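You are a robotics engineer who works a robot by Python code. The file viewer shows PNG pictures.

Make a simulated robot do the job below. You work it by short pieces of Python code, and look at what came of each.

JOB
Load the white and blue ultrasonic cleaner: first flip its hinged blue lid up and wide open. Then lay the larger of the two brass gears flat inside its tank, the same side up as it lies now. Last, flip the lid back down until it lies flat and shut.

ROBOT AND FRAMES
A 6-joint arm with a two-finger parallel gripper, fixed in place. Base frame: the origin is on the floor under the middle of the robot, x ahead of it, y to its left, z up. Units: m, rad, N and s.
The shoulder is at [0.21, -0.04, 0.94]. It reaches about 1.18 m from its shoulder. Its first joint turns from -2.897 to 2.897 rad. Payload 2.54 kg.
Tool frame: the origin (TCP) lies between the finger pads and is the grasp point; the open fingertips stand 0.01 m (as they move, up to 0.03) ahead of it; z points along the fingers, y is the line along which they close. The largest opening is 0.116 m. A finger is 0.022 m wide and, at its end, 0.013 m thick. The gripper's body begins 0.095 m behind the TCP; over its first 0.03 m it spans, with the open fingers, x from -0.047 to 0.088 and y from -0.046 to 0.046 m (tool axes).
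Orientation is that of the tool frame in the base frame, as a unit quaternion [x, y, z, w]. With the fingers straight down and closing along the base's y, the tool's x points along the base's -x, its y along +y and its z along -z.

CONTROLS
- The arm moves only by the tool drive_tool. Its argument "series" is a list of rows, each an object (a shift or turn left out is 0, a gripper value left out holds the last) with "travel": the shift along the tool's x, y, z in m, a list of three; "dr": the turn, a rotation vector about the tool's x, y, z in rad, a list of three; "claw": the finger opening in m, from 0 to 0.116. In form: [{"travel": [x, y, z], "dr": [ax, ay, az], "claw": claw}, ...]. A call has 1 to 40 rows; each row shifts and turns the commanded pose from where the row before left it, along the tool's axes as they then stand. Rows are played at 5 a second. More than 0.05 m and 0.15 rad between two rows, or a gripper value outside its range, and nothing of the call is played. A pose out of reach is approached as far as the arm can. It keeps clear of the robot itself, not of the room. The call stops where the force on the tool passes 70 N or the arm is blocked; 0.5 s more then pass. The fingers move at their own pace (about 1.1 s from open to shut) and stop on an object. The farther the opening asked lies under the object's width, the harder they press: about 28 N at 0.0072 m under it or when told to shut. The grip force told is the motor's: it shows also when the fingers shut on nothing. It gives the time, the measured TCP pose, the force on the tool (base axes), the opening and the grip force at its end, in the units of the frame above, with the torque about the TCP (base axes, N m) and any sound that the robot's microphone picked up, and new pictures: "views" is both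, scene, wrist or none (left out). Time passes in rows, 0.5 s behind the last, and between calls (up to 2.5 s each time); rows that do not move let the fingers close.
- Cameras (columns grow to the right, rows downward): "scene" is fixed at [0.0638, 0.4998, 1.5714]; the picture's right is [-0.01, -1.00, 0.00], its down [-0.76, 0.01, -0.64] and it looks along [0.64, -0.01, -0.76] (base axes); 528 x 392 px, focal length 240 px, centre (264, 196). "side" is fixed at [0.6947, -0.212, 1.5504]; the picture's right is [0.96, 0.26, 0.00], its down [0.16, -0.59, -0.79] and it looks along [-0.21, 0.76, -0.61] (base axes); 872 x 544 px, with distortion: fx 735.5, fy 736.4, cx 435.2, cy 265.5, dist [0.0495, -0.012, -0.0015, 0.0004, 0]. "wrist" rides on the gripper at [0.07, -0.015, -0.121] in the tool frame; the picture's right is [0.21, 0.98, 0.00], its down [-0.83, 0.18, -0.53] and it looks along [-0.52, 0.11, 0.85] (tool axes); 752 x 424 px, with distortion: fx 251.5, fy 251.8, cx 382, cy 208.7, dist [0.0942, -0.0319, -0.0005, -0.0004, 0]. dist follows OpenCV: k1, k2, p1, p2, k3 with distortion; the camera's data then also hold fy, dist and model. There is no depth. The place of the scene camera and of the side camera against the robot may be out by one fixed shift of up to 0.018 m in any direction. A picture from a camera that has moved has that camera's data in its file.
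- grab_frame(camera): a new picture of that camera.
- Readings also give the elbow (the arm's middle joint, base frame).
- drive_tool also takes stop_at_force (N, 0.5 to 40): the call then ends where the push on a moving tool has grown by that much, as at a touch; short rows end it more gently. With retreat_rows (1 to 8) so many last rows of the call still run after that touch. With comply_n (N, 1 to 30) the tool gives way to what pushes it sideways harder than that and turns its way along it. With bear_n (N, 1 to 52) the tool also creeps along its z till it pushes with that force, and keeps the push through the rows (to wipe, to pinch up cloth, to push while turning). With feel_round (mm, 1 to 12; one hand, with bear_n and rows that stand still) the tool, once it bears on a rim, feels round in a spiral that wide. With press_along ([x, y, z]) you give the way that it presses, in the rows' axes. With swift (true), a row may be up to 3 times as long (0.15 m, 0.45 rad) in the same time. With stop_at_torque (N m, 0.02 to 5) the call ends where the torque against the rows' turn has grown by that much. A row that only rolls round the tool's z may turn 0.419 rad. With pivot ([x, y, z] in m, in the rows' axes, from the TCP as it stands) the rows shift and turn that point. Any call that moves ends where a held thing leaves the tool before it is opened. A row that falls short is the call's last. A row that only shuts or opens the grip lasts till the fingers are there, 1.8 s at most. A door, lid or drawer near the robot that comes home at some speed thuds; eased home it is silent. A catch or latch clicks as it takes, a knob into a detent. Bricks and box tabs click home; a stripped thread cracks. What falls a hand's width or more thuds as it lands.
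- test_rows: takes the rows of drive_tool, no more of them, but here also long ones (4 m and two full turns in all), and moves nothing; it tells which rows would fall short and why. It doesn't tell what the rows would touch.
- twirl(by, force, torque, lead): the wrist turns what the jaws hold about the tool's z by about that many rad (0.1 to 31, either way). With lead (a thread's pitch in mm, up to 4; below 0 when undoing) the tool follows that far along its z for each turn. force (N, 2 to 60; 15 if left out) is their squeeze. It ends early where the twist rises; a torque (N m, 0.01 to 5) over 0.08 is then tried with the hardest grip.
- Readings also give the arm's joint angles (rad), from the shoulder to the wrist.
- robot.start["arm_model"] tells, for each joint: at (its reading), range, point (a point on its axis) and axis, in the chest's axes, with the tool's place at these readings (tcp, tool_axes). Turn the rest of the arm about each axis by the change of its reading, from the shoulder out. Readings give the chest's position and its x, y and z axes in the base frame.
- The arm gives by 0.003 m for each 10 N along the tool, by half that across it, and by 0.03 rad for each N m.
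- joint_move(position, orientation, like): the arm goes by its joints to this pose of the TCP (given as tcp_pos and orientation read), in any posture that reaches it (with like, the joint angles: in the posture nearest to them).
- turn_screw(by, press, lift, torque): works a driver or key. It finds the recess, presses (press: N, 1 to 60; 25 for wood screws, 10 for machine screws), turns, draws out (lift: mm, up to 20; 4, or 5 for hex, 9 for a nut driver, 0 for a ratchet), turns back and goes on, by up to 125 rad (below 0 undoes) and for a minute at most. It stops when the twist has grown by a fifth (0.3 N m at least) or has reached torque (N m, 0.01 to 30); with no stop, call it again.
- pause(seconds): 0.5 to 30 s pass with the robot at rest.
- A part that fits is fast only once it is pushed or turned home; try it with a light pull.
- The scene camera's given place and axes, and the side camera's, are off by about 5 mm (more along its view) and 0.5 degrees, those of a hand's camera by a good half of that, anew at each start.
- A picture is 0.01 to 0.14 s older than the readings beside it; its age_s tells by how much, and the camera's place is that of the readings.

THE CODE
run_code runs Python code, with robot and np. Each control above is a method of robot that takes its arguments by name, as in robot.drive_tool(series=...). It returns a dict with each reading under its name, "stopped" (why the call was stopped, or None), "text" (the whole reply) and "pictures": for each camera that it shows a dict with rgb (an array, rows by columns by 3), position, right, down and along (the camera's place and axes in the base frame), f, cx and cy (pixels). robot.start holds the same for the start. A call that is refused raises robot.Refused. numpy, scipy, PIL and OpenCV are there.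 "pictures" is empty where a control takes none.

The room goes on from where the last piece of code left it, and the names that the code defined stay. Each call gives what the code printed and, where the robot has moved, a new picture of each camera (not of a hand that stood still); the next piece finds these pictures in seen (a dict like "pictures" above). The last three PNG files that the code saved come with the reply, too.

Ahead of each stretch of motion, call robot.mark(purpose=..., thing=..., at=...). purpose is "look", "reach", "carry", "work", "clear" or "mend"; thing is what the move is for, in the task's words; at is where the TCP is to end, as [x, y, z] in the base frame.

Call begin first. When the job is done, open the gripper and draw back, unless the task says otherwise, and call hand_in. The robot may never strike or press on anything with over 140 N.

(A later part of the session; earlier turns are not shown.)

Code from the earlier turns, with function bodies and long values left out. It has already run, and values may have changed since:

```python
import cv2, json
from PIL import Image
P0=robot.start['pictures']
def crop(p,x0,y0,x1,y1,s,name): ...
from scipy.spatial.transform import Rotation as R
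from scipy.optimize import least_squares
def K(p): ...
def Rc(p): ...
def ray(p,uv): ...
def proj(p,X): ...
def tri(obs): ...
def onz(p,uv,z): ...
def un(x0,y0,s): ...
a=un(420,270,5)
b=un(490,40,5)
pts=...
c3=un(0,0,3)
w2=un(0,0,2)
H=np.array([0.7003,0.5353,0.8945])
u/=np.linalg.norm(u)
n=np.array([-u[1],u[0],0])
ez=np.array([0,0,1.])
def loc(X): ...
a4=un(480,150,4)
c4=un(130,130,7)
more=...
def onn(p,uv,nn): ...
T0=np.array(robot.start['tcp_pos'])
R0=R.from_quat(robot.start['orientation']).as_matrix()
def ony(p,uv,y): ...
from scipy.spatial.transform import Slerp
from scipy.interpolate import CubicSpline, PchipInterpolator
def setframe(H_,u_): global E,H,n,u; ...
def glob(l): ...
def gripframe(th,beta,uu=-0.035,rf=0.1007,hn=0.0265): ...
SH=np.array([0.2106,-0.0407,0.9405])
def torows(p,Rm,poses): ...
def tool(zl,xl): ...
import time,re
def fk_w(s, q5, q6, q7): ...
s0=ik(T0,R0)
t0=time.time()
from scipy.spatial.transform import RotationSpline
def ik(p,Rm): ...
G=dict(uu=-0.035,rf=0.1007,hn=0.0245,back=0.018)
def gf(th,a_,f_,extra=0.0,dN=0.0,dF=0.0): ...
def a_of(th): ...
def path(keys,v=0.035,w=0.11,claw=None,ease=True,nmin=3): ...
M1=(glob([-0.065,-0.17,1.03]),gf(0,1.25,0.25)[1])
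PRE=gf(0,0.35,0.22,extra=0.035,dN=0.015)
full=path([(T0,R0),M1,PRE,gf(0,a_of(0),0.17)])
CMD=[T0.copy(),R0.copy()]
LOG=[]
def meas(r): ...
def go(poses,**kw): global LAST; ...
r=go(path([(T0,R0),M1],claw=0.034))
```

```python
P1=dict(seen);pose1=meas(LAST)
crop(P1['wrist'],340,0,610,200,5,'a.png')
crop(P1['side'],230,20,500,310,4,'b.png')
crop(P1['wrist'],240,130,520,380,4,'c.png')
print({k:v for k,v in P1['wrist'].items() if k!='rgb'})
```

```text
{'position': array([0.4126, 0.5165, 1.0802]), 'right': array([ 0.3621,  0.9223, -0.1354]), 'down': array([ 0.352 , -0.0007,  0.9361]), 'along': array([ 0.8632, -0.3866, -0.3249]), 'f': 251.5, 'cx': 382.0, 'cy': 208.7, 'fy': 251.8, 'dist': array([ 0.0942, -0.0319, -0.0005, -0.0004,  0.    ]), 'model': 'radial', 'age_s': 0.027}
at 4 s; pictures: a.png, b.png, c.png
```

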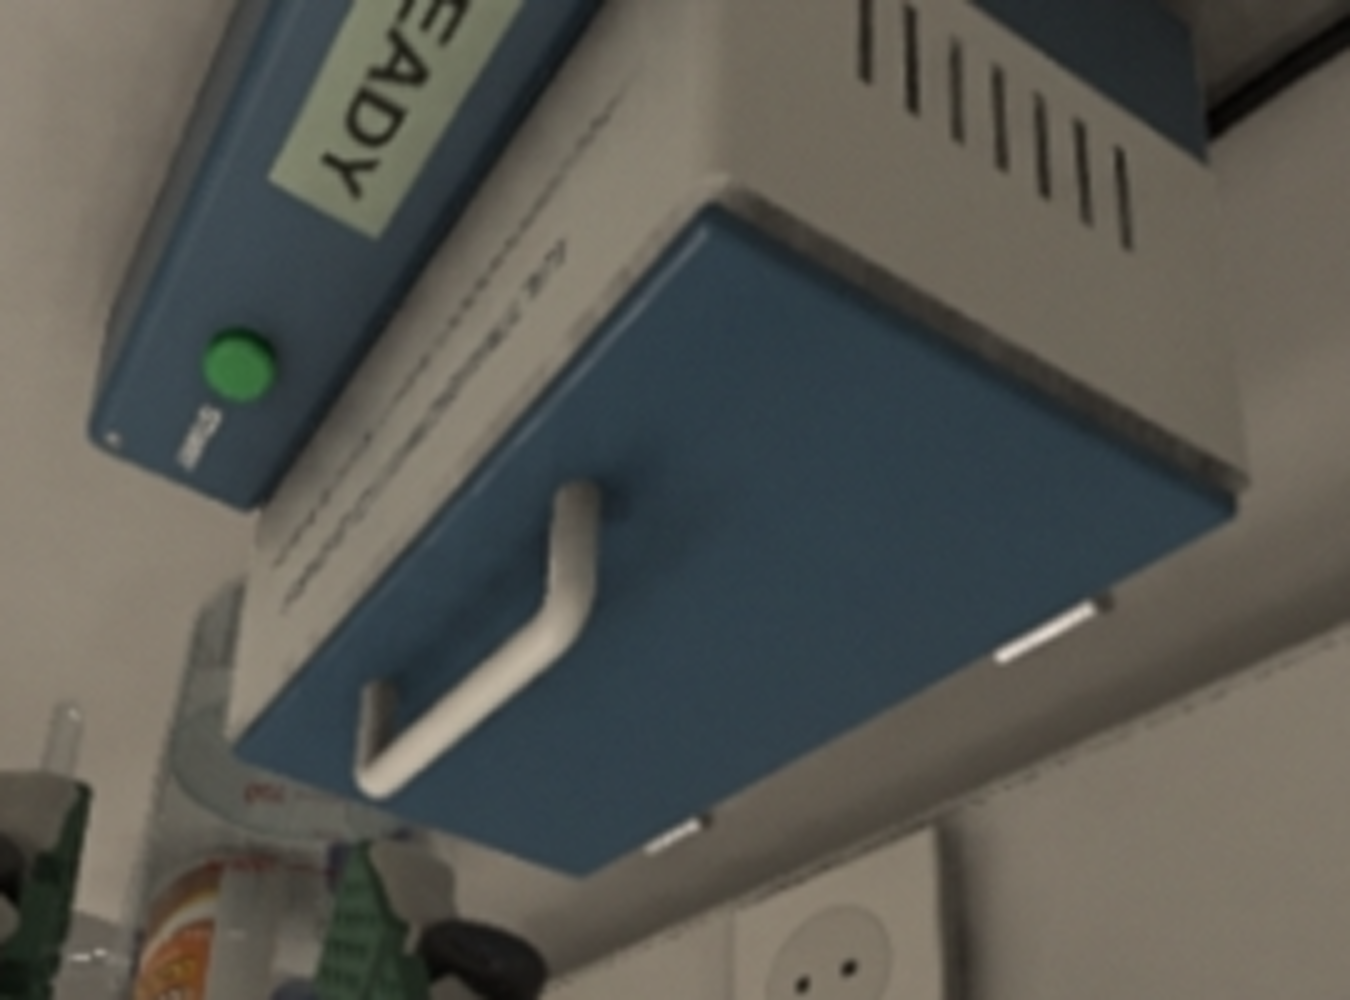

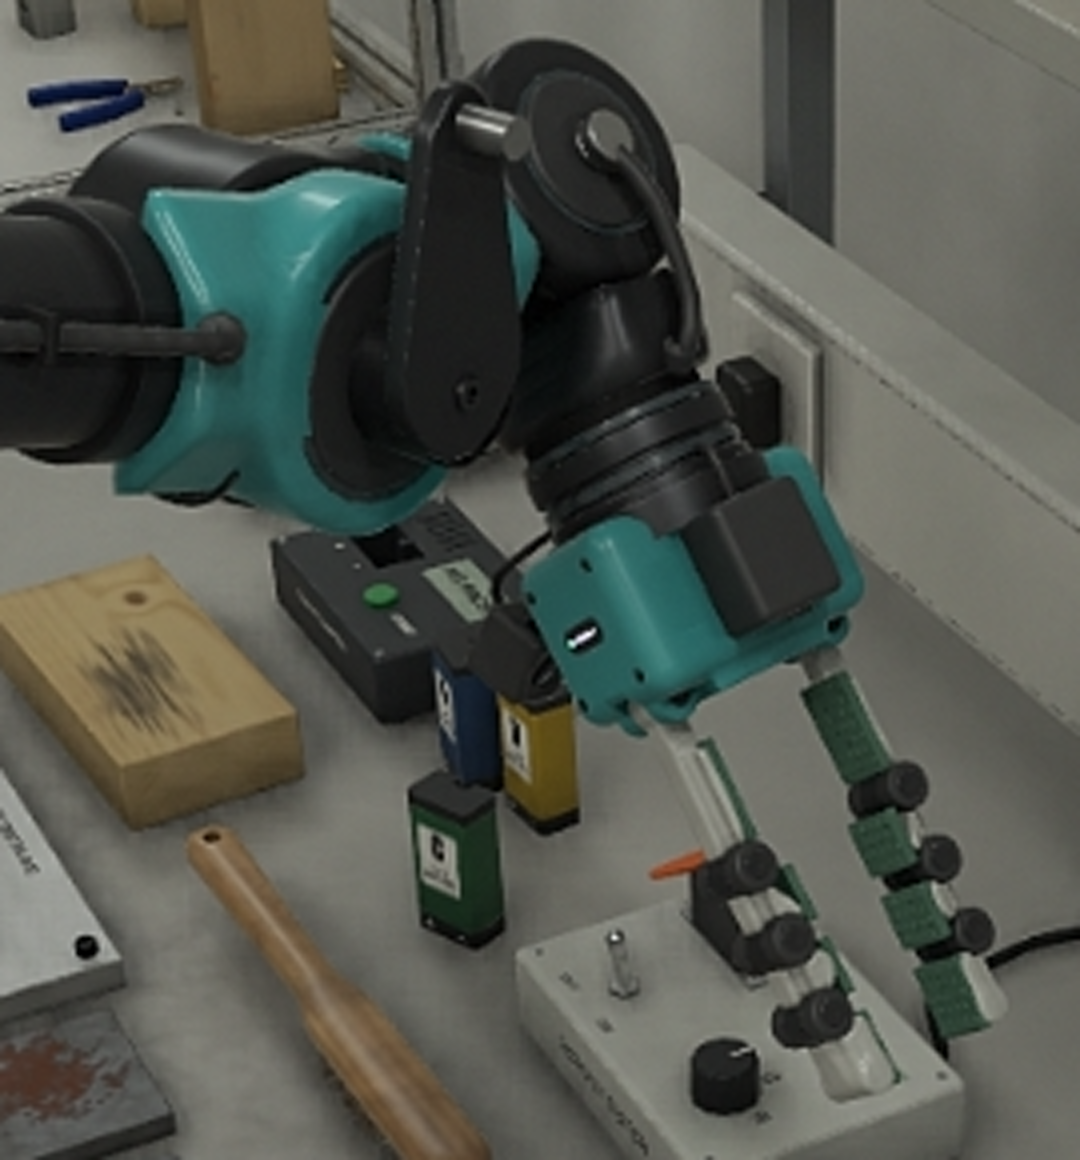

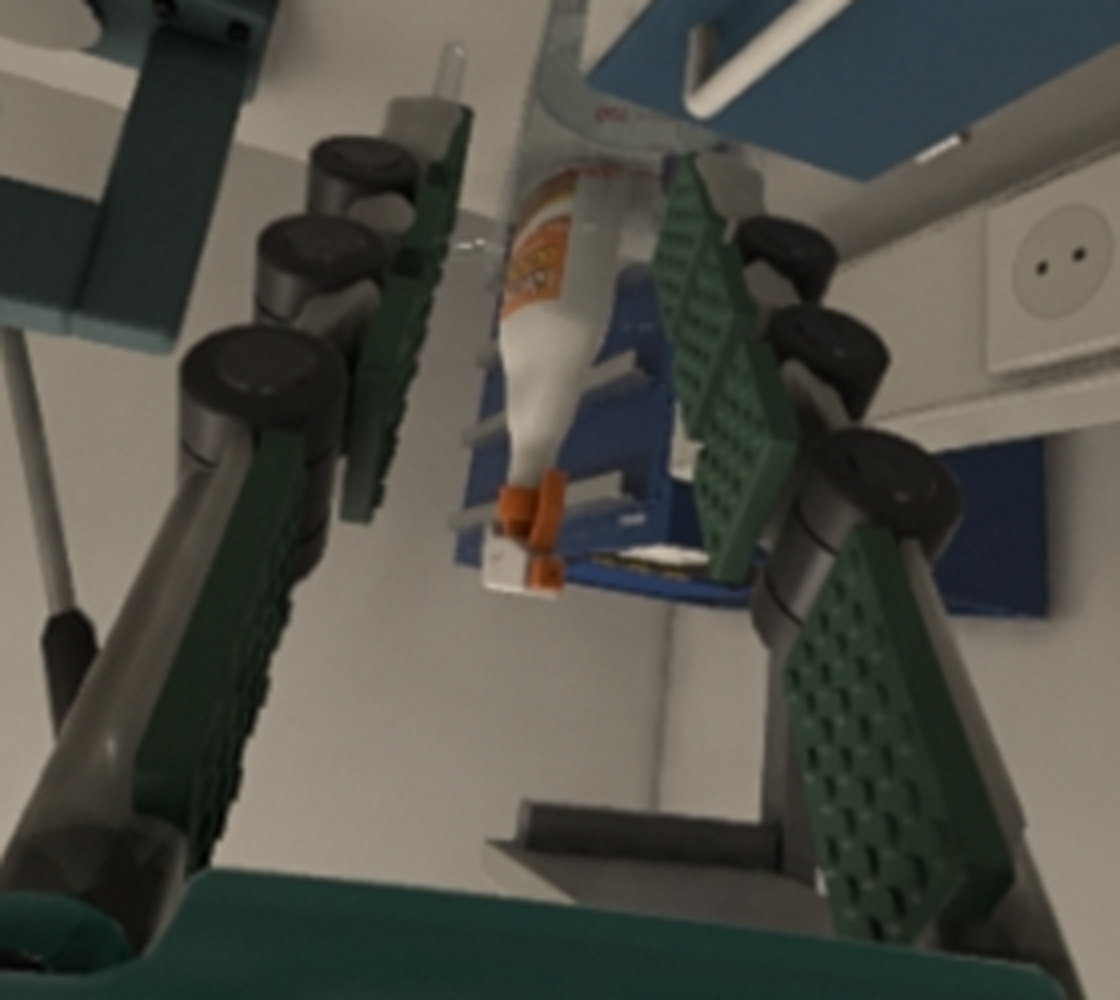

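```python
w1=un(340,0,5);w1c=un(240,130,4);s1=un(230,20,4)
views={'side':P0['side'],'scene':P0['scene'],'w0':P0['wrist'],'w1':P1['wrist']}
OBS=[]  # (point name, view, uv, sigma)
for k,v in list(pts.items())+list(more.items()):
    for cam,uv in v.items(): OBS.append((k,'w0' if cam=='wrist' else cam,uv,0.7 if k not in('knob','servo','baseFL','baseFR') else 1.5))
for k,uv in dict(lidFL=(708,222),lidBL=(1235,515),lidFR=(232,752),lidBR=(584,878),footL=(578,495),footR=(379,690),hL=(565,622),hR=(372,778),btn=(239,368),hingeL=(1052,626),hingeR=(677,832),sock=(826,976)).items():
    OBS.append((k,'w1',w1(*uv),0.8))
OBS+=[('sock','side',a4(938,826),.6),('sock','scene',c4(853,186),.6),
 ('scrFR','w1',w1(112,438),.6),('scrFR','side',a(465,944),.6),('scrFR','w0',b(148,838),.6),
 ('dspFR','w1',w1(268,180),.6),('dspFR','side',a(308,710),.6),('dspFR','w0',b(359,757),.6),
 ('dspBR','w1',w1(377,242),.6),('dspBR','side',a(388,672),.6),('dspBR','w0',b(378,805),.6),
 ('blkA','w1',(250,62),.8),('blkA','w0',w2(939,336),.8),('blkA','scene',c3(1000,663),.8),
 ('blkB','w1',(197,71),.8),('blkB','w0',w2(854,313),.8),('blkB','scene',c3(1075,668),.8)]
# finger pad tip corners: (pose, view, uv, x sign, y sign, opening)
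FOBS=[(pose1,'w1',w1c(693,153),1,1,0.0336),(pose1,'w1',w1c(471,108),1,-1,0.0336),(pose1,'w1',w1c(655,252),-1,1,0.0336),
      (pose1,'side',s1(950,1037),1,1,0.0336),(pose1,'side',s1(988,1025),-1,1,0.0336),(pose1,'side',s1(902,1081),-1,-1,0.0336)]
def adj(p,dt,dr):
    q=dict(p);M=Rc(p);q['position']=np.array(p['position'])+M@dt;M=M@R.from_rotvec(dr).as_matrix()
    q['right'],q['down'],q['along']=M.T;return q
def model(m):
    hx,hy,hz,yaw,hw,nf,nb,zl,hu,rf,hh,hgu=m
    uu=np.array([np.cos(yaw),np.sin(yaw),0]);nn=np.array([-uu[1],uu[0],0]);O=np.array([hx,hy,hz])
    f=lambda a_,b_,c_:O+a_*uu+b_*nn+c_*ez
    return dict(lidFL=f(-hw,nf,zl),lidFR=f(hw,nf,zl),lidBL=f(-hw,nb,zl),lidBR=f(hw,nb,zl),footL=f(-hu,-rf,zl),footR=f(hu,-rf,zl),hL=f(-hu+.0015,-rf,hh-.0015),hR=f(hu-.0015,-rf,hh-.0015),hingeL=f(-hgu,0,0),hingeR=f(hgu,0,0))
m0=np.array([*H,np.arctan2(u[1],u[0]),.0845,-.117,-.003,0,.0355,.1007,.027,.05])
def bundle(verbose=True):
    free=sorted({o[0] for o in OBS}-set(model(m0)));wv=[v for v in views if v[0]=='w']
    X0=[tri([(views[o[1]],o[2]) for o in OBS if o[0]==k])[0] for k in free]
    def unpack(x):
        m=x[:12];sh=x[12:15];cs=x[15:21];cc=x[21:27];he=x[27:33];fg=x[33:36];i=36;V={}
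        V['side']=adj(views['side'],cs[:3],cs[3:]);V['scene']=adj(views['scene'],cc[:3],cc[3:])
        for k in('side','scene'):V[k]['position']=V[k]['position']+sh
        e=x[i:i+6*len(wv)].reshape(-1,6);i+=6*len(wv)
        for k,ee in zip(wv,e):V[k]=adj(views[k],he[:3]+ee[:3],he[3:]+ee[3:])
        Pn=model(m);Pn.update(dict(zip(free,x[i:].reshape(-1,3))))
        return m,sh,cs,cc,he,fg,e,V,Pn
    def res(x):
        m,sh,cs,cc,he,fg,e,V,Pn=unpack(x);r=[]
        for k,v,uv,sg in OBS:r.append((proj(V[v],Pn[k])[0]-uv)/sg)
        for (p,Q),v,uv,sx,sy,w in FOBS:
            cam=V[v] if v[0]!='w' else adj(views[v],he[:3],he[3:])
            r.append((proj(cam,p+Q@np.array([sx*fg[0],sy*(w/2+fg[1]),fg[2]]))[0]-uv)/0.8)
        r+=[sh/.008,cs[:3]/.004,cs[3:]/.006,cc[:3]/.004,cc[3:]/.006,he[:3]/.002,he[3:]/.0035,(e[:,:3]/.0005).ravel(),(e[:,3:]/.0015).ravel(),[(fg[0]-.011)/.001,fg[1]/.001,(fg[2]-.028)/.005]]
        return np.concatenate(r)
    x0=np.r_[m0,np.zeros(21),.011,0,.028,np.zeros(6*len(wv)),np.ravel(X0)]
    s=least_squares(res,x0,loss='soft_l1',x_scale=0.003)
    sd=np.sqrt(np.diag(np.linalg.inv(s.jac.T@s.jac)))
    out=unpack(s.x)
    if verbose:
        print('model',out[0]);print('sd',sd[:12]);print('shift',out[1],'side',out[2],'scene',out[3],'he',out[4],'finger',out[5])
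        rr=s.fun[:2*(len(OBS)+len(FOBS))].reshape(-1,2);print('rms',np.sqrt((rr**2).mean()))
        for o,x in zip(OBS+FOBS,rr):
            if np.abs(x).max()>1.6:print('  ',o[0] if isinstance(o[0],str) else 'finger',o[1],x)
    return out
B=bundle()
m,V,Pn=B[0],B[7],B[8]
setframe(m[:3],[np.cos(m[3]),np.sin(m[3]),0])
for k in Pn: print(k,loc(Pn[k]))
```

```text
model [ 0.7047  0.5343  0.8984 -0.785   0.0842 -0.1196 -0.0046  0.0012  0.0351
  0.1022  0.0295  0.0502]
sd [0.0014 0.0012 0.0019 0.004  0.0005 0.001  0.0009 0.0008 0.0004 0.0009
 0.001  0.0005]
shift [ 0.004  -0.0057  0.0046] side [ 0.0005 -0.0017 -0.0038  0.0043  0.0021 -0.0026] scene [ 0.0001  0.0012  0.0016 -0.0021 -0.0013 -0.004 ] he [ 0.0001  0.0012 -0.     -0.0037 -0.001   0.0038] finger [0.0098 0.0012 0.0302]
rms 0.4999850927089699
lidFL [-0.0842 -0.1196  0.8996]
lidFR [ 0.0842 -0.1196  0.8996]
lidBL [-0.0842 -0.0046  0.8996]
lidBR [ 0.0842 -0.0046  0.8996]
footL [-0.0351 -0.1022  0.8996]
footR [ 0.0351 -0.1022  0.8996]
hL [-0.0336 -0.1022  0.9264]
hR [ 0.0336 -0.1022  0.9264]
hingeL [-0.0502 -0.      0.8984]
hingeR [ 0.0502 -0.      0.8984]
baseFL [-0.0848 -0.1722  0.7828]
baseFR [ 0.0858 -0.1726  0.7825]
blkA [ 0.1298 -0.3067  0.815 ]
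blkB [ 0.1897 -0.3766  0.8157]
btn [ 0.0377 -0.1483  0.8282]
dspBR [-0.004  -0.1352  0.826 ]
dspFR [-0.0036 -0.161   0.8249]
gearbig [-0.1732 -0.2881  0.7933]
gearsm [-0.0008 -0.2857  0.794 ]
knob [-0.2658 -0.1246  0.836 ]
plateBR [-0.1285  0.119   0.8497]
plateTL [-0.2102  0.1199  0.9305]
plateTR [-0.1293  0.1209  0.9294]
plugTR [-0.1583  0.1007  0.9031]
scrFR [ 0.0779 -0.1676  0.8248]
servo [-0.3602 -0.0739  0.8618]
sock [0.1101 0.1188 0.8883]
tstBR [-0.2333 -0.0446  0.8228]
tstFR [-0.2337 -0.1483  0.8222]
at 4 s; pictures: none, as the robot has not moved
```

```python
for nm,sv,cv_ in [('anvil R back',(294,336),c3(836,886)),('anvil L back',(283,316),c3(800,893)),('jaw R',(221,362),c3(935,917)),('jaw L',(181,292),c3(828,1045)),('bolt',(290,381),c3(852,888))]:
    X,e=tri([(V['side'],sv),(V['scene'],cv_)]);print(nm,loc(X),e[0])
G.update(uu=-0.0351,rf=0.1022,hn=0.027,back=0.019)
PRE=gf(0,0.30,0.21,extra=0.032,dN=0.006)
ps=path([tuple(CMD),(glob([-0.088,-0.125,0.975]),gf(0,0.6,0.22)[1]),PRE],v=0.025,w=0.09)
for q in ps:
    s=ik(q[0],q[1]);print(loc(q[0]+0.03*q[1][:,2]),s['q'],loc(s['Wc']),loc(s['Wc']-0.174*s['f']))
assert max(ik(q[0],q[1])['q'][2] for q in ps)<1.98
r=go(ps,stop_at_force=None) if False else None
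```

```text
anvil R back [-0.2278 -0.3393  0.854 ] 0.00975228817587166
anvil L back [-0.2614 -0.3317  0.8676] 3.784013709947883e-07
jaw R [-0.195  -0.437   0.8856] 0.00015221337879276107
jaw L [-0.3378 -0.4417  0.9039] 0.005763379671749099
bolt [-0.204  -0.3519  0.7984] 0.0005364250248336524
[-0.0527 -0.1633  1.0032] [-1.2627 -0.6983  1.7258  1.7523] [-0.2274 -0.2058  1.2114] [-0.1475 -0.3604  1.2114]
[-0.0556 -0.1553  0.9963] [-1.2751 -0.7419  1.7447  1.7565] [-0.2395 -0.1993  1.1959] [-0.1578 -0.3529  1.1959]
[-0.0592 -0.1442  0.9864] [-1.2914 -0.8077  1.7725  1.7591] [-0.2563 -0.1903  1.1726] [-0.172  -0.3425  1.1726]
[-0.062  -0.133   0.9756] [-1.3071 -0.8852  1.8034  1.7565] [-0.2732 -0.1812  1.1451] [-0.1865 -0.3321  1.1451]
[-0.0631 -0.1241  0.9659] [-1.3196 -0.9638  1.8318  1.7479] [-0.2871 -0.174   1.1174] [-0.1985 -0.3238  1.1174]
[-0.0623 -0.1175  0.957 ] [-1.329  -1.0439  1.8568  1.7335] [-0.2976 -0.1689  1.0897] [-0.2077 -0.3179  1.0897]
[-0.0605 -0.1121  0.949 ] [-1.336  -1.1254  1.8781  1.7142] [-0.3057 -0.1648  1.0619] [-0.2147 -0.3132  1.0619]
[-0.0582 -0.1085  0.9428] [-1.3398 -1.1963  1.8931  1.6945] [-0.3105 -0.1621  1.0382] [-0.219  -0.3101  1.0382]
[-0.0561 -0.1069  0.9391] [-1.3413 -1.244   1.9014  1.6803] [-0.3125 -0.1609  1.0226] [-0.2207 -0.3088  1.0226]
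[-0.0548 -0.1063  0.9373] [-1.3417 -1.268   1.9051  1.6729] [-0.313  -0.1606  1.0148] [-0.2212 -0.3084  1.0148]
at 4 s; pictures: none, as the robot has not moved
```

```python
r=go(ps)
P2=dict(seen);pose2=meas(r)
```

```text
stopped None | tcp loc [-0.084  -0.1137  0.9462] err [-0.001  -0.0015  0.0005] rot err [ 0.0005 -0.0012  0.0027]
 F loc [-0.2121  0.0708 -0.1   ] T [-0.0424  0.0142  0.    ] w 0.0336 0.1 q [-1.342, 0.726, 0.0, 2.274, -1.267, 1.904, 1.674]
["joints allow a turn about the tool's z of: [1.222, -4.538]"]
at 7 s; pictures: scene, wrist, side
```

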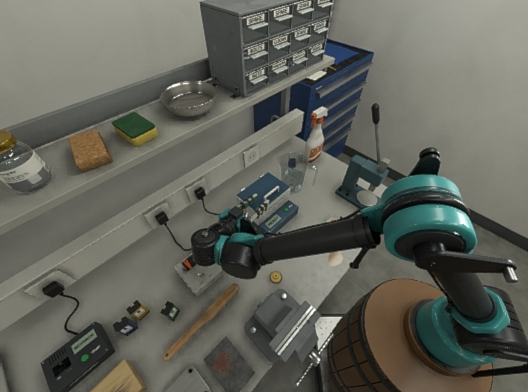

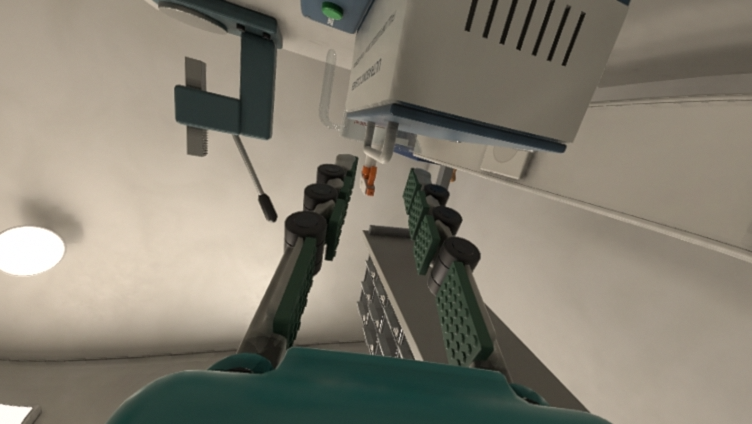

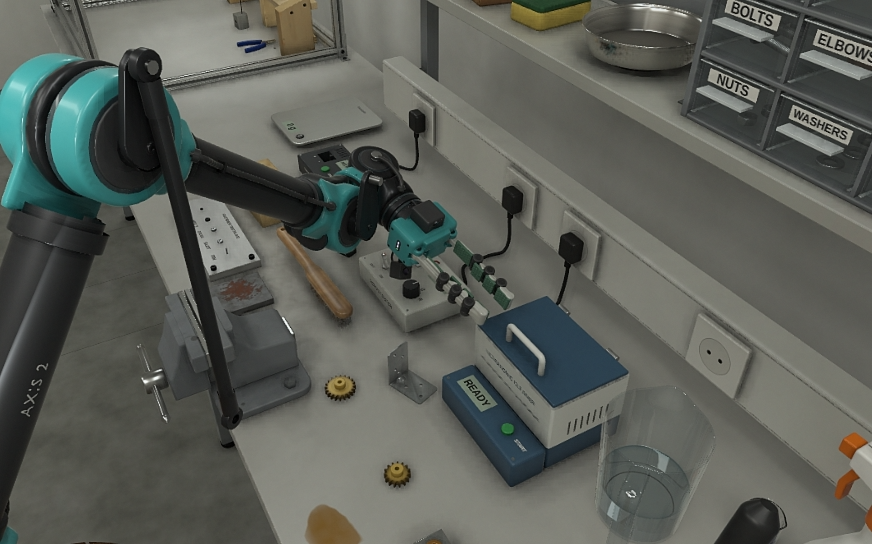

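```python
def camfix(p,kind):
    sh,cs,cc,he=B[1:5]
    if kind=='wrist': return adj(p,he[:3],he[3:])
    q=adj(p,*( (cs[:3],cs[3:]) if kind=='side' else (cc[:3],cc[3:])));q['position']=q['position']+sh;return q
def overlay(p,kind,Xs,box,s,name):
    cam=camfix(p,kind);x0,y0,x1,y1=box
    im=cv2.resize(p['rgb'][y0:y1,x0:x1],None,fx=s,fy=s,interpolation=cv2.INTER_CUBIC)
    for uv in proj(cam,np.array(Xs)):
        cv2.circle(im,(int(round((uv[0]-x0+.5)*s-.5)),int(round((uv[1]-y0+.5)*s-.5))),3,(255,0,0),-1)
    Image.fromarray(im).save(name)
def tips(pose,w):
    fg=B[5];return [pose[0]+pose[1]@np.array([sx*fg[0],sy*(w/2+fg[1]),fg[2]]) for sx in(1,-1) for sy in(1,-1)]
Xs=list(model(m).values())+tips(pose2,0.0336)+[Pn['btn']]
overlay(P2['wrist'],'wrist',Xs,(310,0,590,220),5,'a.png')
overlay(P2['side'],'side',Xs,(370,190,640,420),5,'b.png')
```

```text
at 7 s; pictures: a.png, b.png
```

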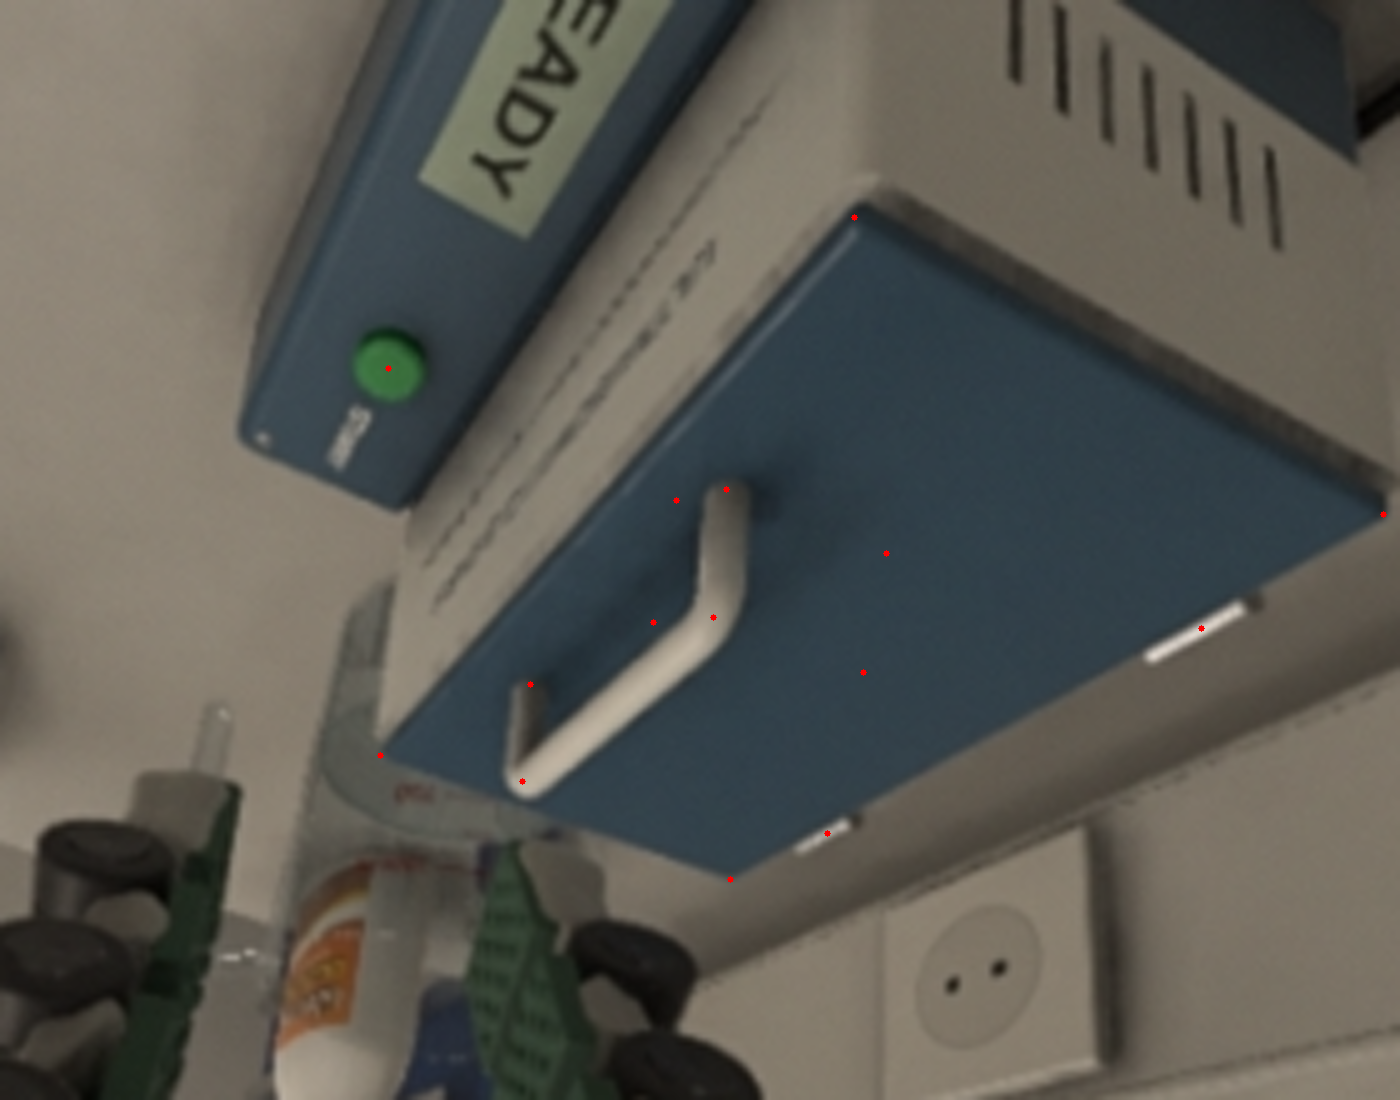

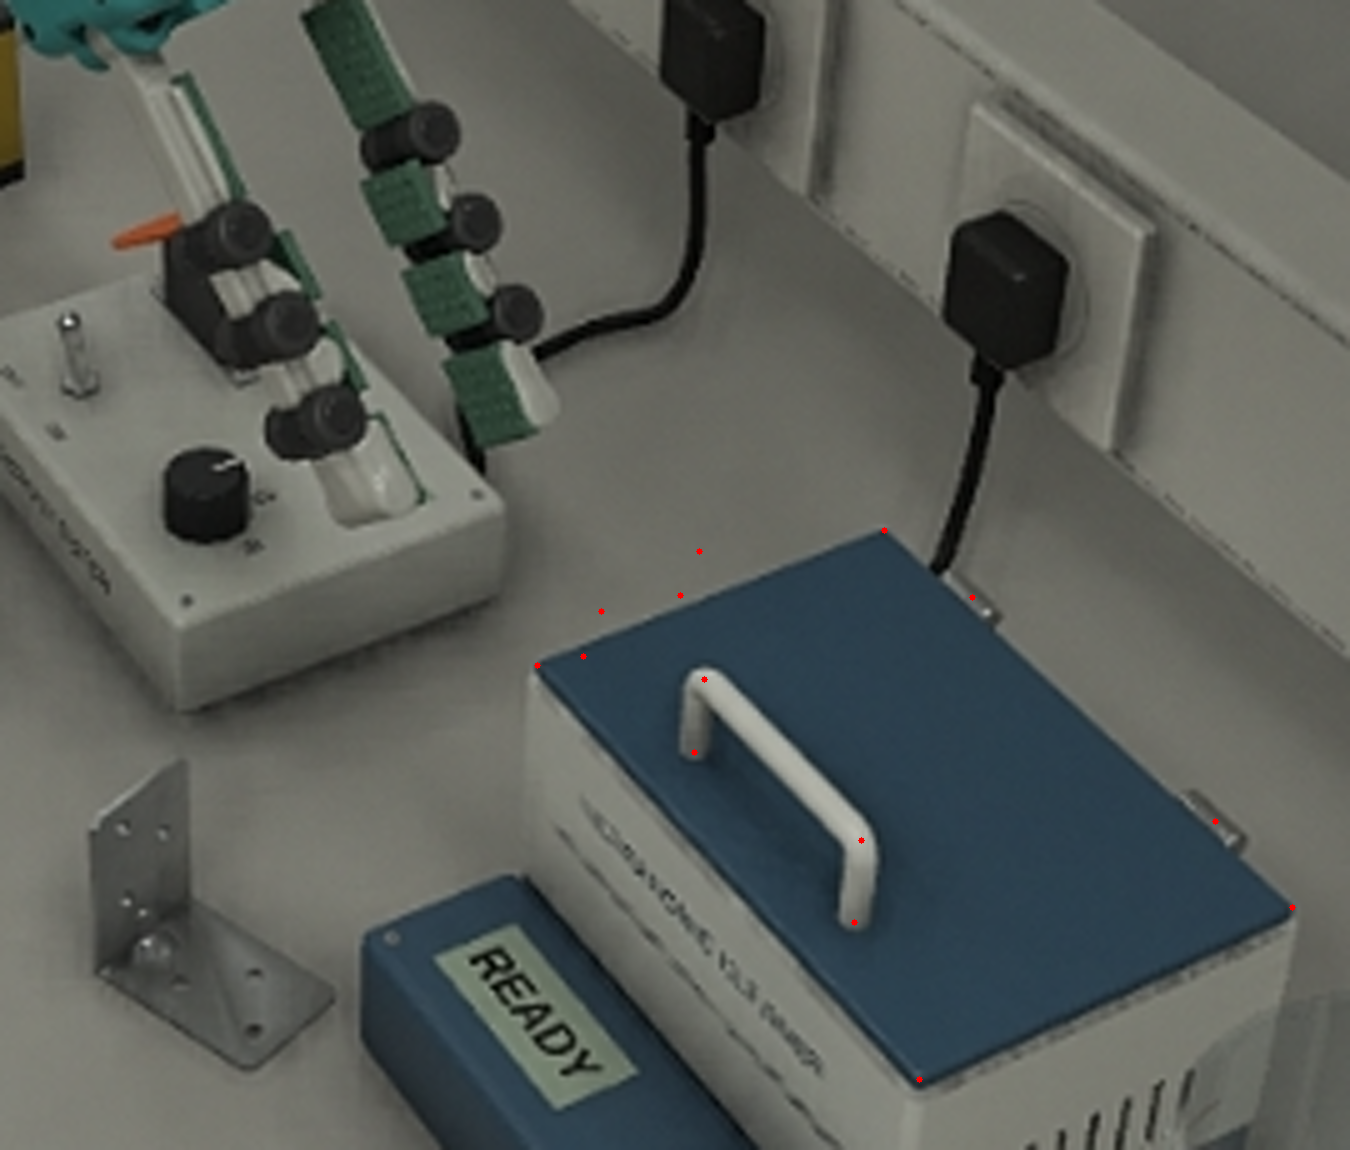

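```python
P2=dict(seen)
print(P2['wrist']['position'])
overlay(P2['wrist'],'wrist',Xs,(310,0,590,220),5,'a.png')
overlay(P2['side'],'side',Xs,(370,190,640,420),5,'b.png')
```

```text
[0.443  0.5735 0.9122]
at 7 s; pictures: a.png, b.png
```

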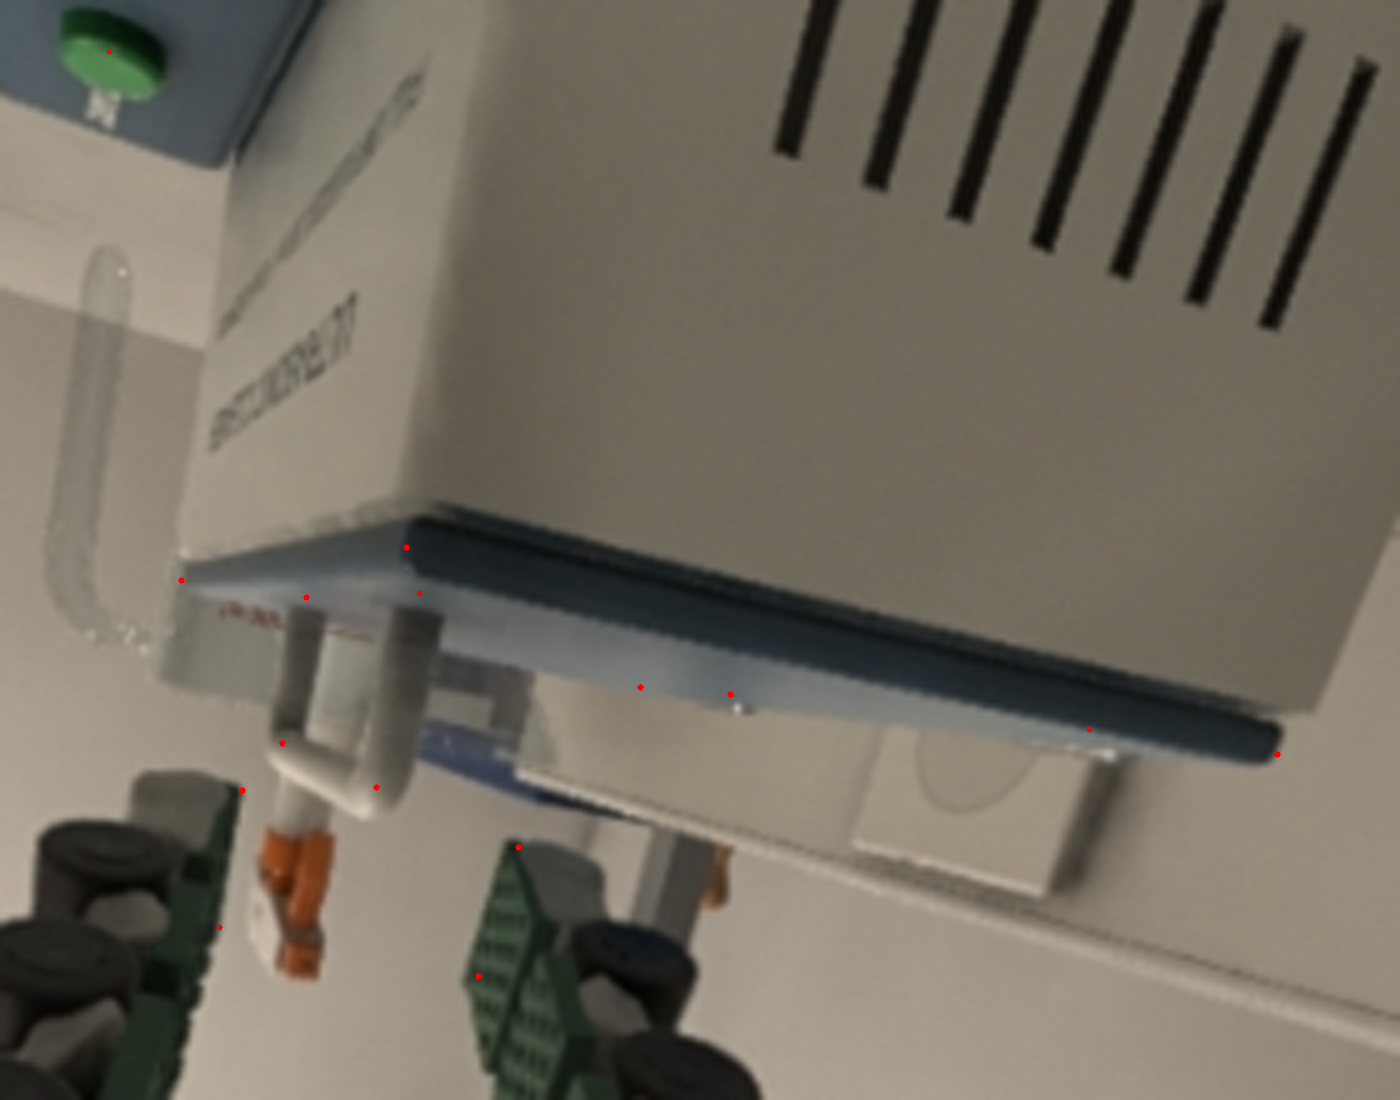

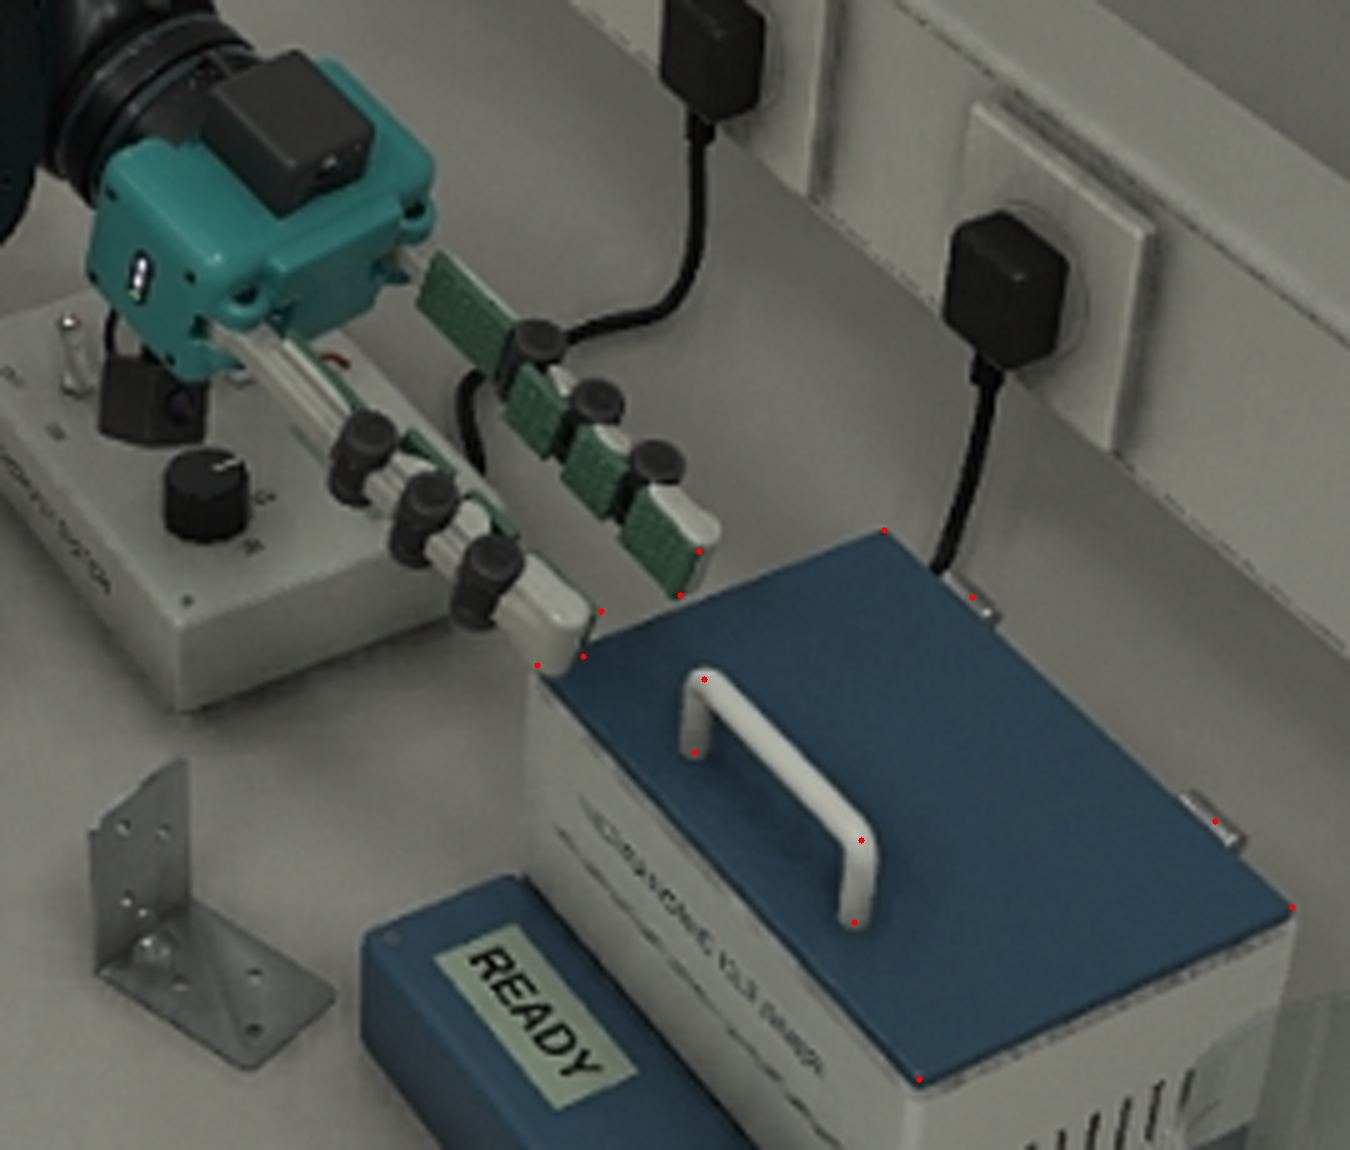

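```python
views['w2']=P2['wrist'];w2c=un(310,0,5);s2=un(370,190,5)
for k,uv in dict(lidFL=(404,568),lidBL=(1276,767),lidFR=(180,583),footL=(417,609),footR=(306,605),hL=(375,792),hR=(283,750),btn=(109,66)).items(): OBS.append((k,'w2',w2c(*uv),0.9))
FOBS+=[(pose2,'side',s2(680,597),1,1,0.0336),(pose2,'side',s2(700,552),-1,1,0.0336),(pose2,'side',s2(595,612),-1,-1,0.0336)]
B=bundle();m,V,Pn=B[0],B[7],B[8]
setframe(m[:3],[np.cos(m[3]),np.sin(m[3]),0])
G.update(uu=-m[8],rf=m[9],hn=m[10]-0.0025,back=0.019);print(G,H)
GR=gf(0,a_of(0),0.17)
print(loc(GR[0]),ik(*GR)['q'],'camera',loc(GR[0]+GR[1]@np.array([0.07,-0.015,-0.121])))
```

```text
model [ 0.7042  0.5346  0.8997 -0.784   0.0842 -0.1195 -0.0045  0.0012  0.0351
  0.1021  0.0291  0.0502]
sd [0.0011 0.001  0.0012 0.0032 0.0004 0.0009 0.0009 0.0008 0.0004 0.0008
 0.0009 0.0005]
shift [ 0.0039 -0.0056  0.0046] side [ 0.0005 -0.0015 -0.0035  0.0053  0.0018 -0.0046] scene [ 0.0001  0.0011  0.0014 -0.0015 -0.0015 -0.0045] he [-0.      0.0012 -0.0006 -0.0057 -0.0005  0.0036] finger [0.0099 0.0013 0.0294]
rms 0.503745226329232
   finger w1 [1.5245 1.613 ]
{'uu': np.float64(-0.03507985080344589), 'rf': np.float64(0.10213978448578709), 'hn': np.float64(0.026593156785929453), 'back': 0.019} [0.7042 0.5346 0.8997]
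[-0.0537 -0.1053  0.9282] [-1.3089 -1.4661  1.9227  1.607 ] camera [-0.1767 -0.1414  0.8704]
at 7 s; pictures: none, as the robot has not moved
```

```python
ps=path([tuple(CMD),GR],v=0.012,w=0.06,claw=0.022)
r=go(ps)
pose3=meas(r)
```

```text
stopped None | tcp loc [-0.054  -0.1056  0.9299] err [-0.0003 -0.0003  0.0017] rot err [ 0.0012  0.0003 -0.0029]
 F loc [-0.0002 -0.1414  0.3   ] T [0.   0.   0.01] w 0.0216 0.0 q [-1.309, 0.831, 0.0, 2.379, -1.466, 1.927, 1.611]
["joints allow a turn about the tool's z of: [1.396, -4.538]"]
at 9 s; pictures: scene, wrist, side
```

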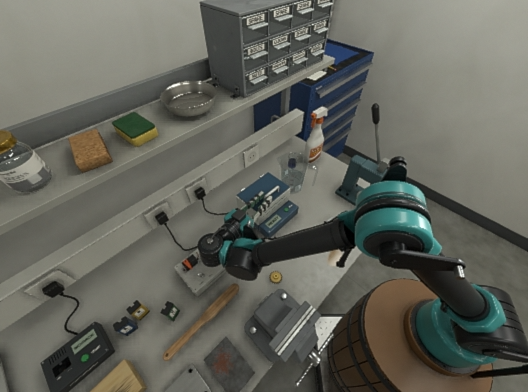

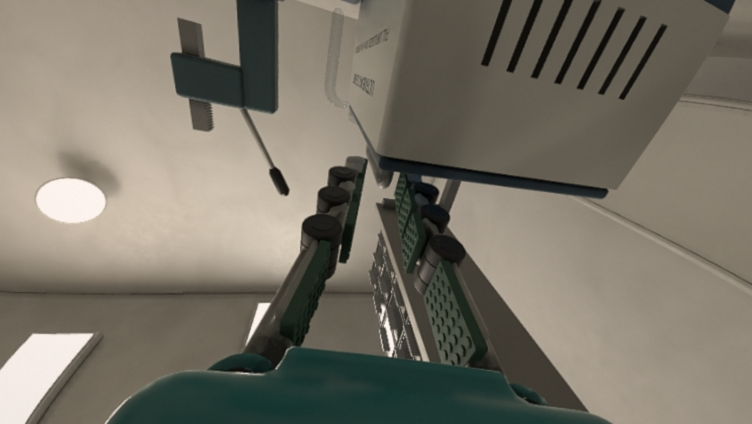

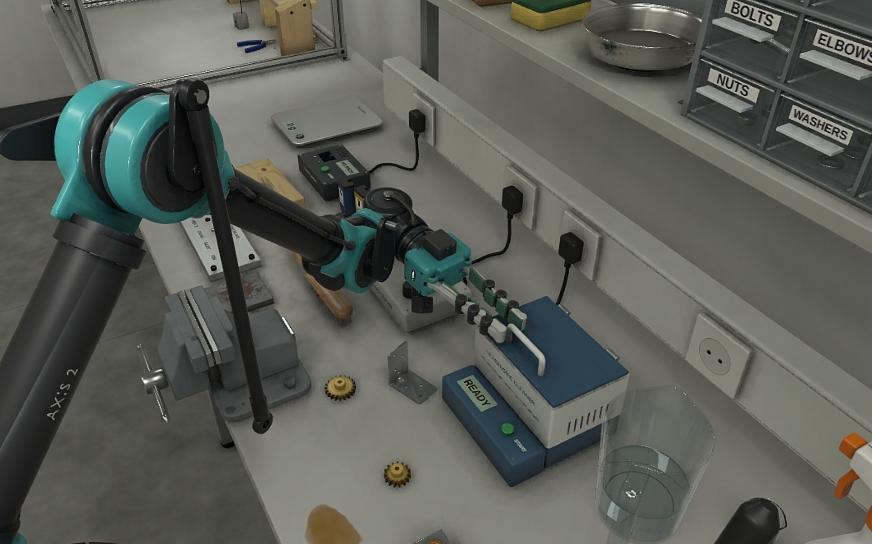

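```python
P3=dict(seen)
Xs=list(model(m).values())+tips(pose3,0.0216)
overlay(P3['wrist'],'wrist',Xs,(310,100,470,270),7,'a.png')
overlay(P3['side'],'side',Xs,(440,260,580,400),8,'b.png')
print('post in tool',pose3[1].T@(model(m)['hL']-pose3[0]))
```

```text
post in tool [0.0005 0.0001 0.0208]
at 9 s; pictures: a.png, b.png
```

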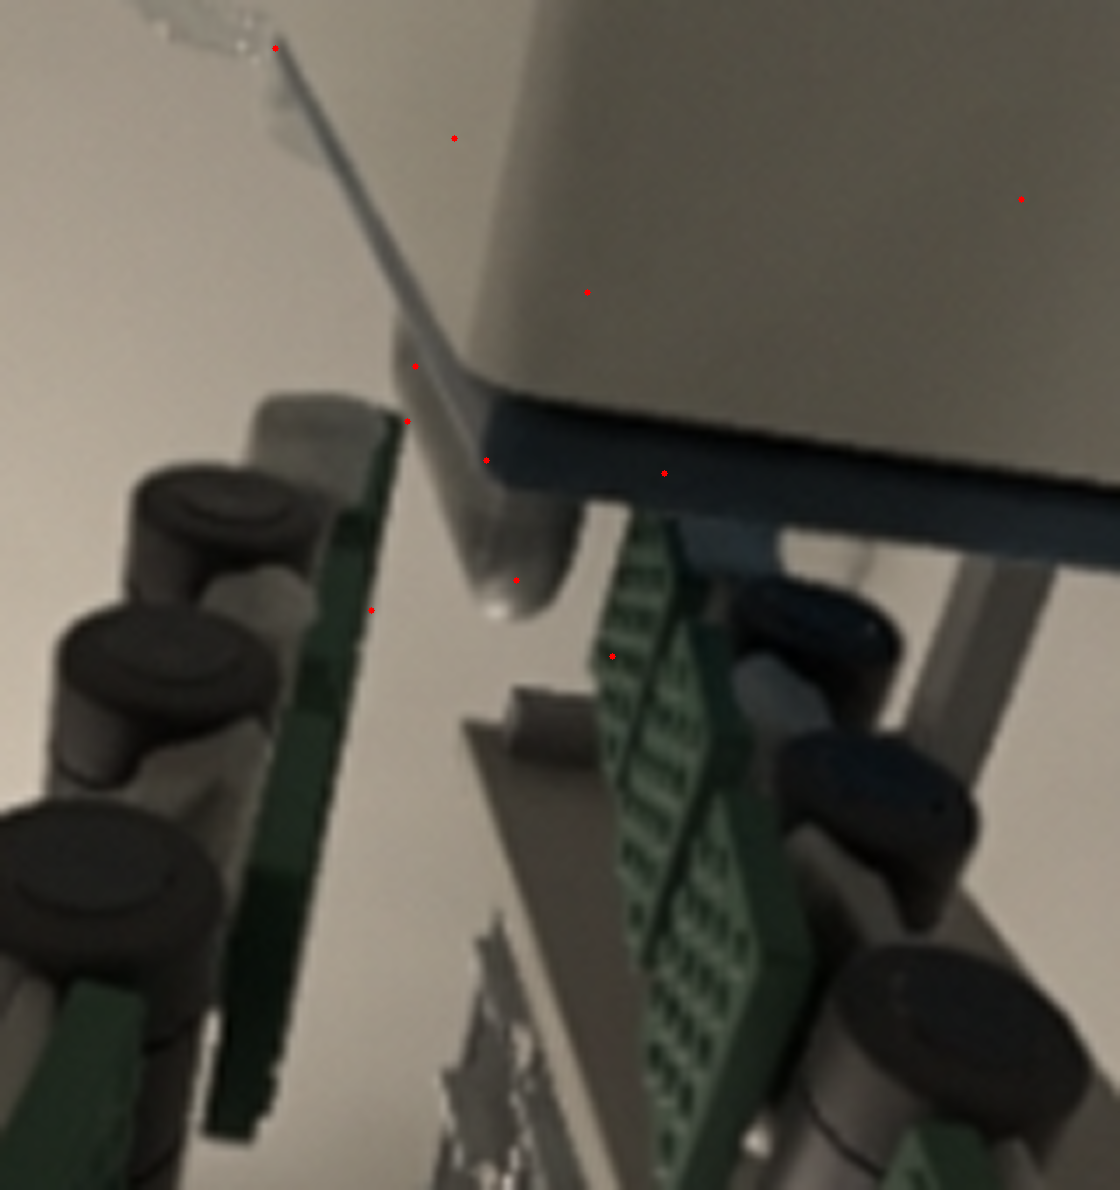

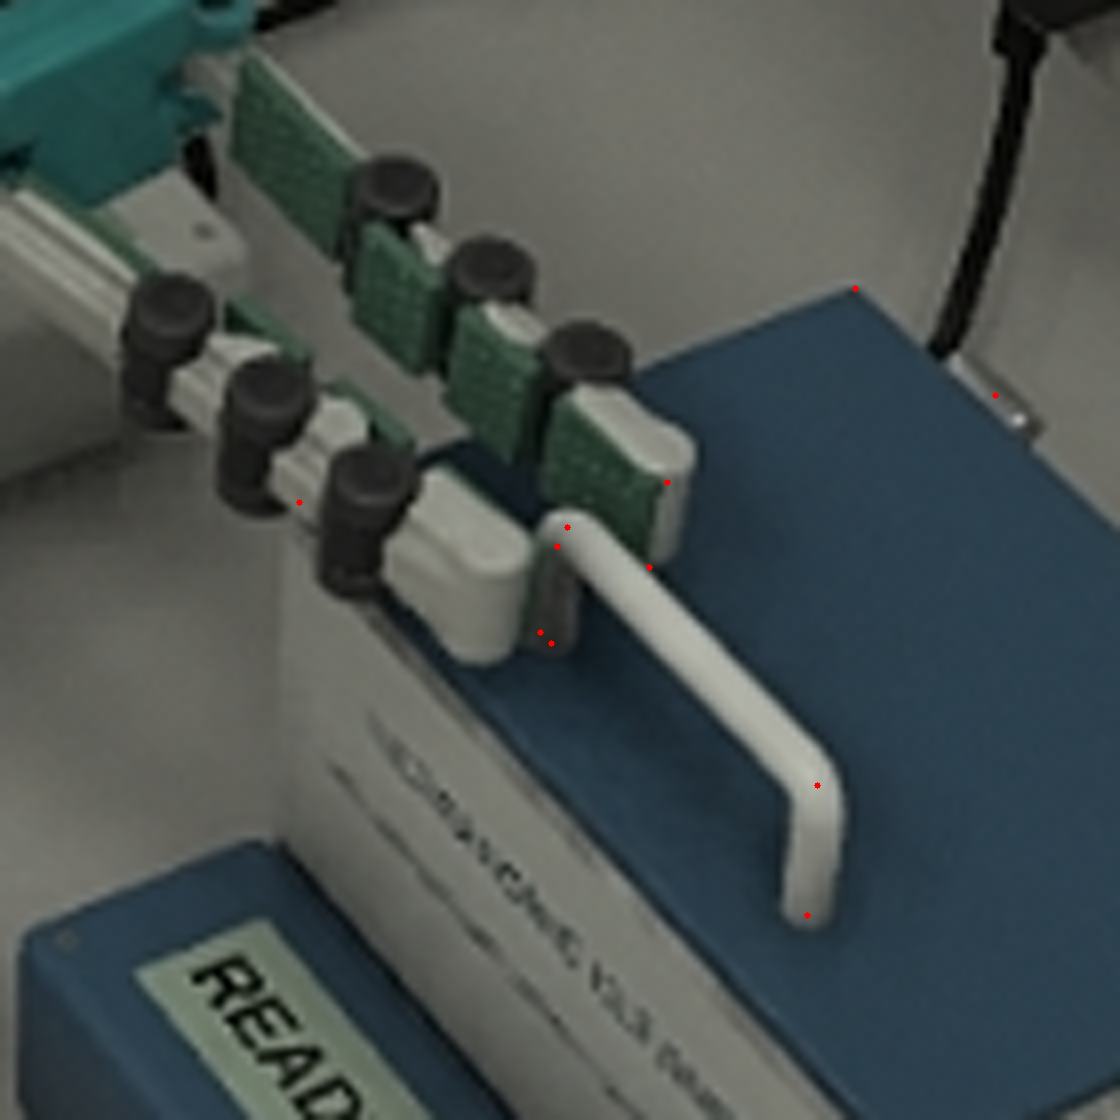

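```python
G['back']=0.017
GR=gf(0,a_of(0),0.17)
r=go([(GR[0],GR[1],0.012),(GR[0],GR[1],0.004),(GR[0],GR[1],0.004),(GR[0],GR[1],0.004)])
```

```text
stopped None | tcp loc [-0.0512 -0.1046  0.93  ] err [0.0005 0.0004 0.002 ] rot err [ 0.0026 -0.0021 -0.0002]
 F loc [0.7795 1.201  1.1   ] T [ 0.106  -0.0214 -0.12  ] w 0.0094 19.9 q [-1.306, 0.827, 0.0, 2.379, -1.468, 1.92, 1.611]
['mean force: [1.46, 0.97, -0.13]', "joints allow a turn about the tool's z of: [1.396, -4.538]"]
at 10 s; pictures: scene, wrist, side
```

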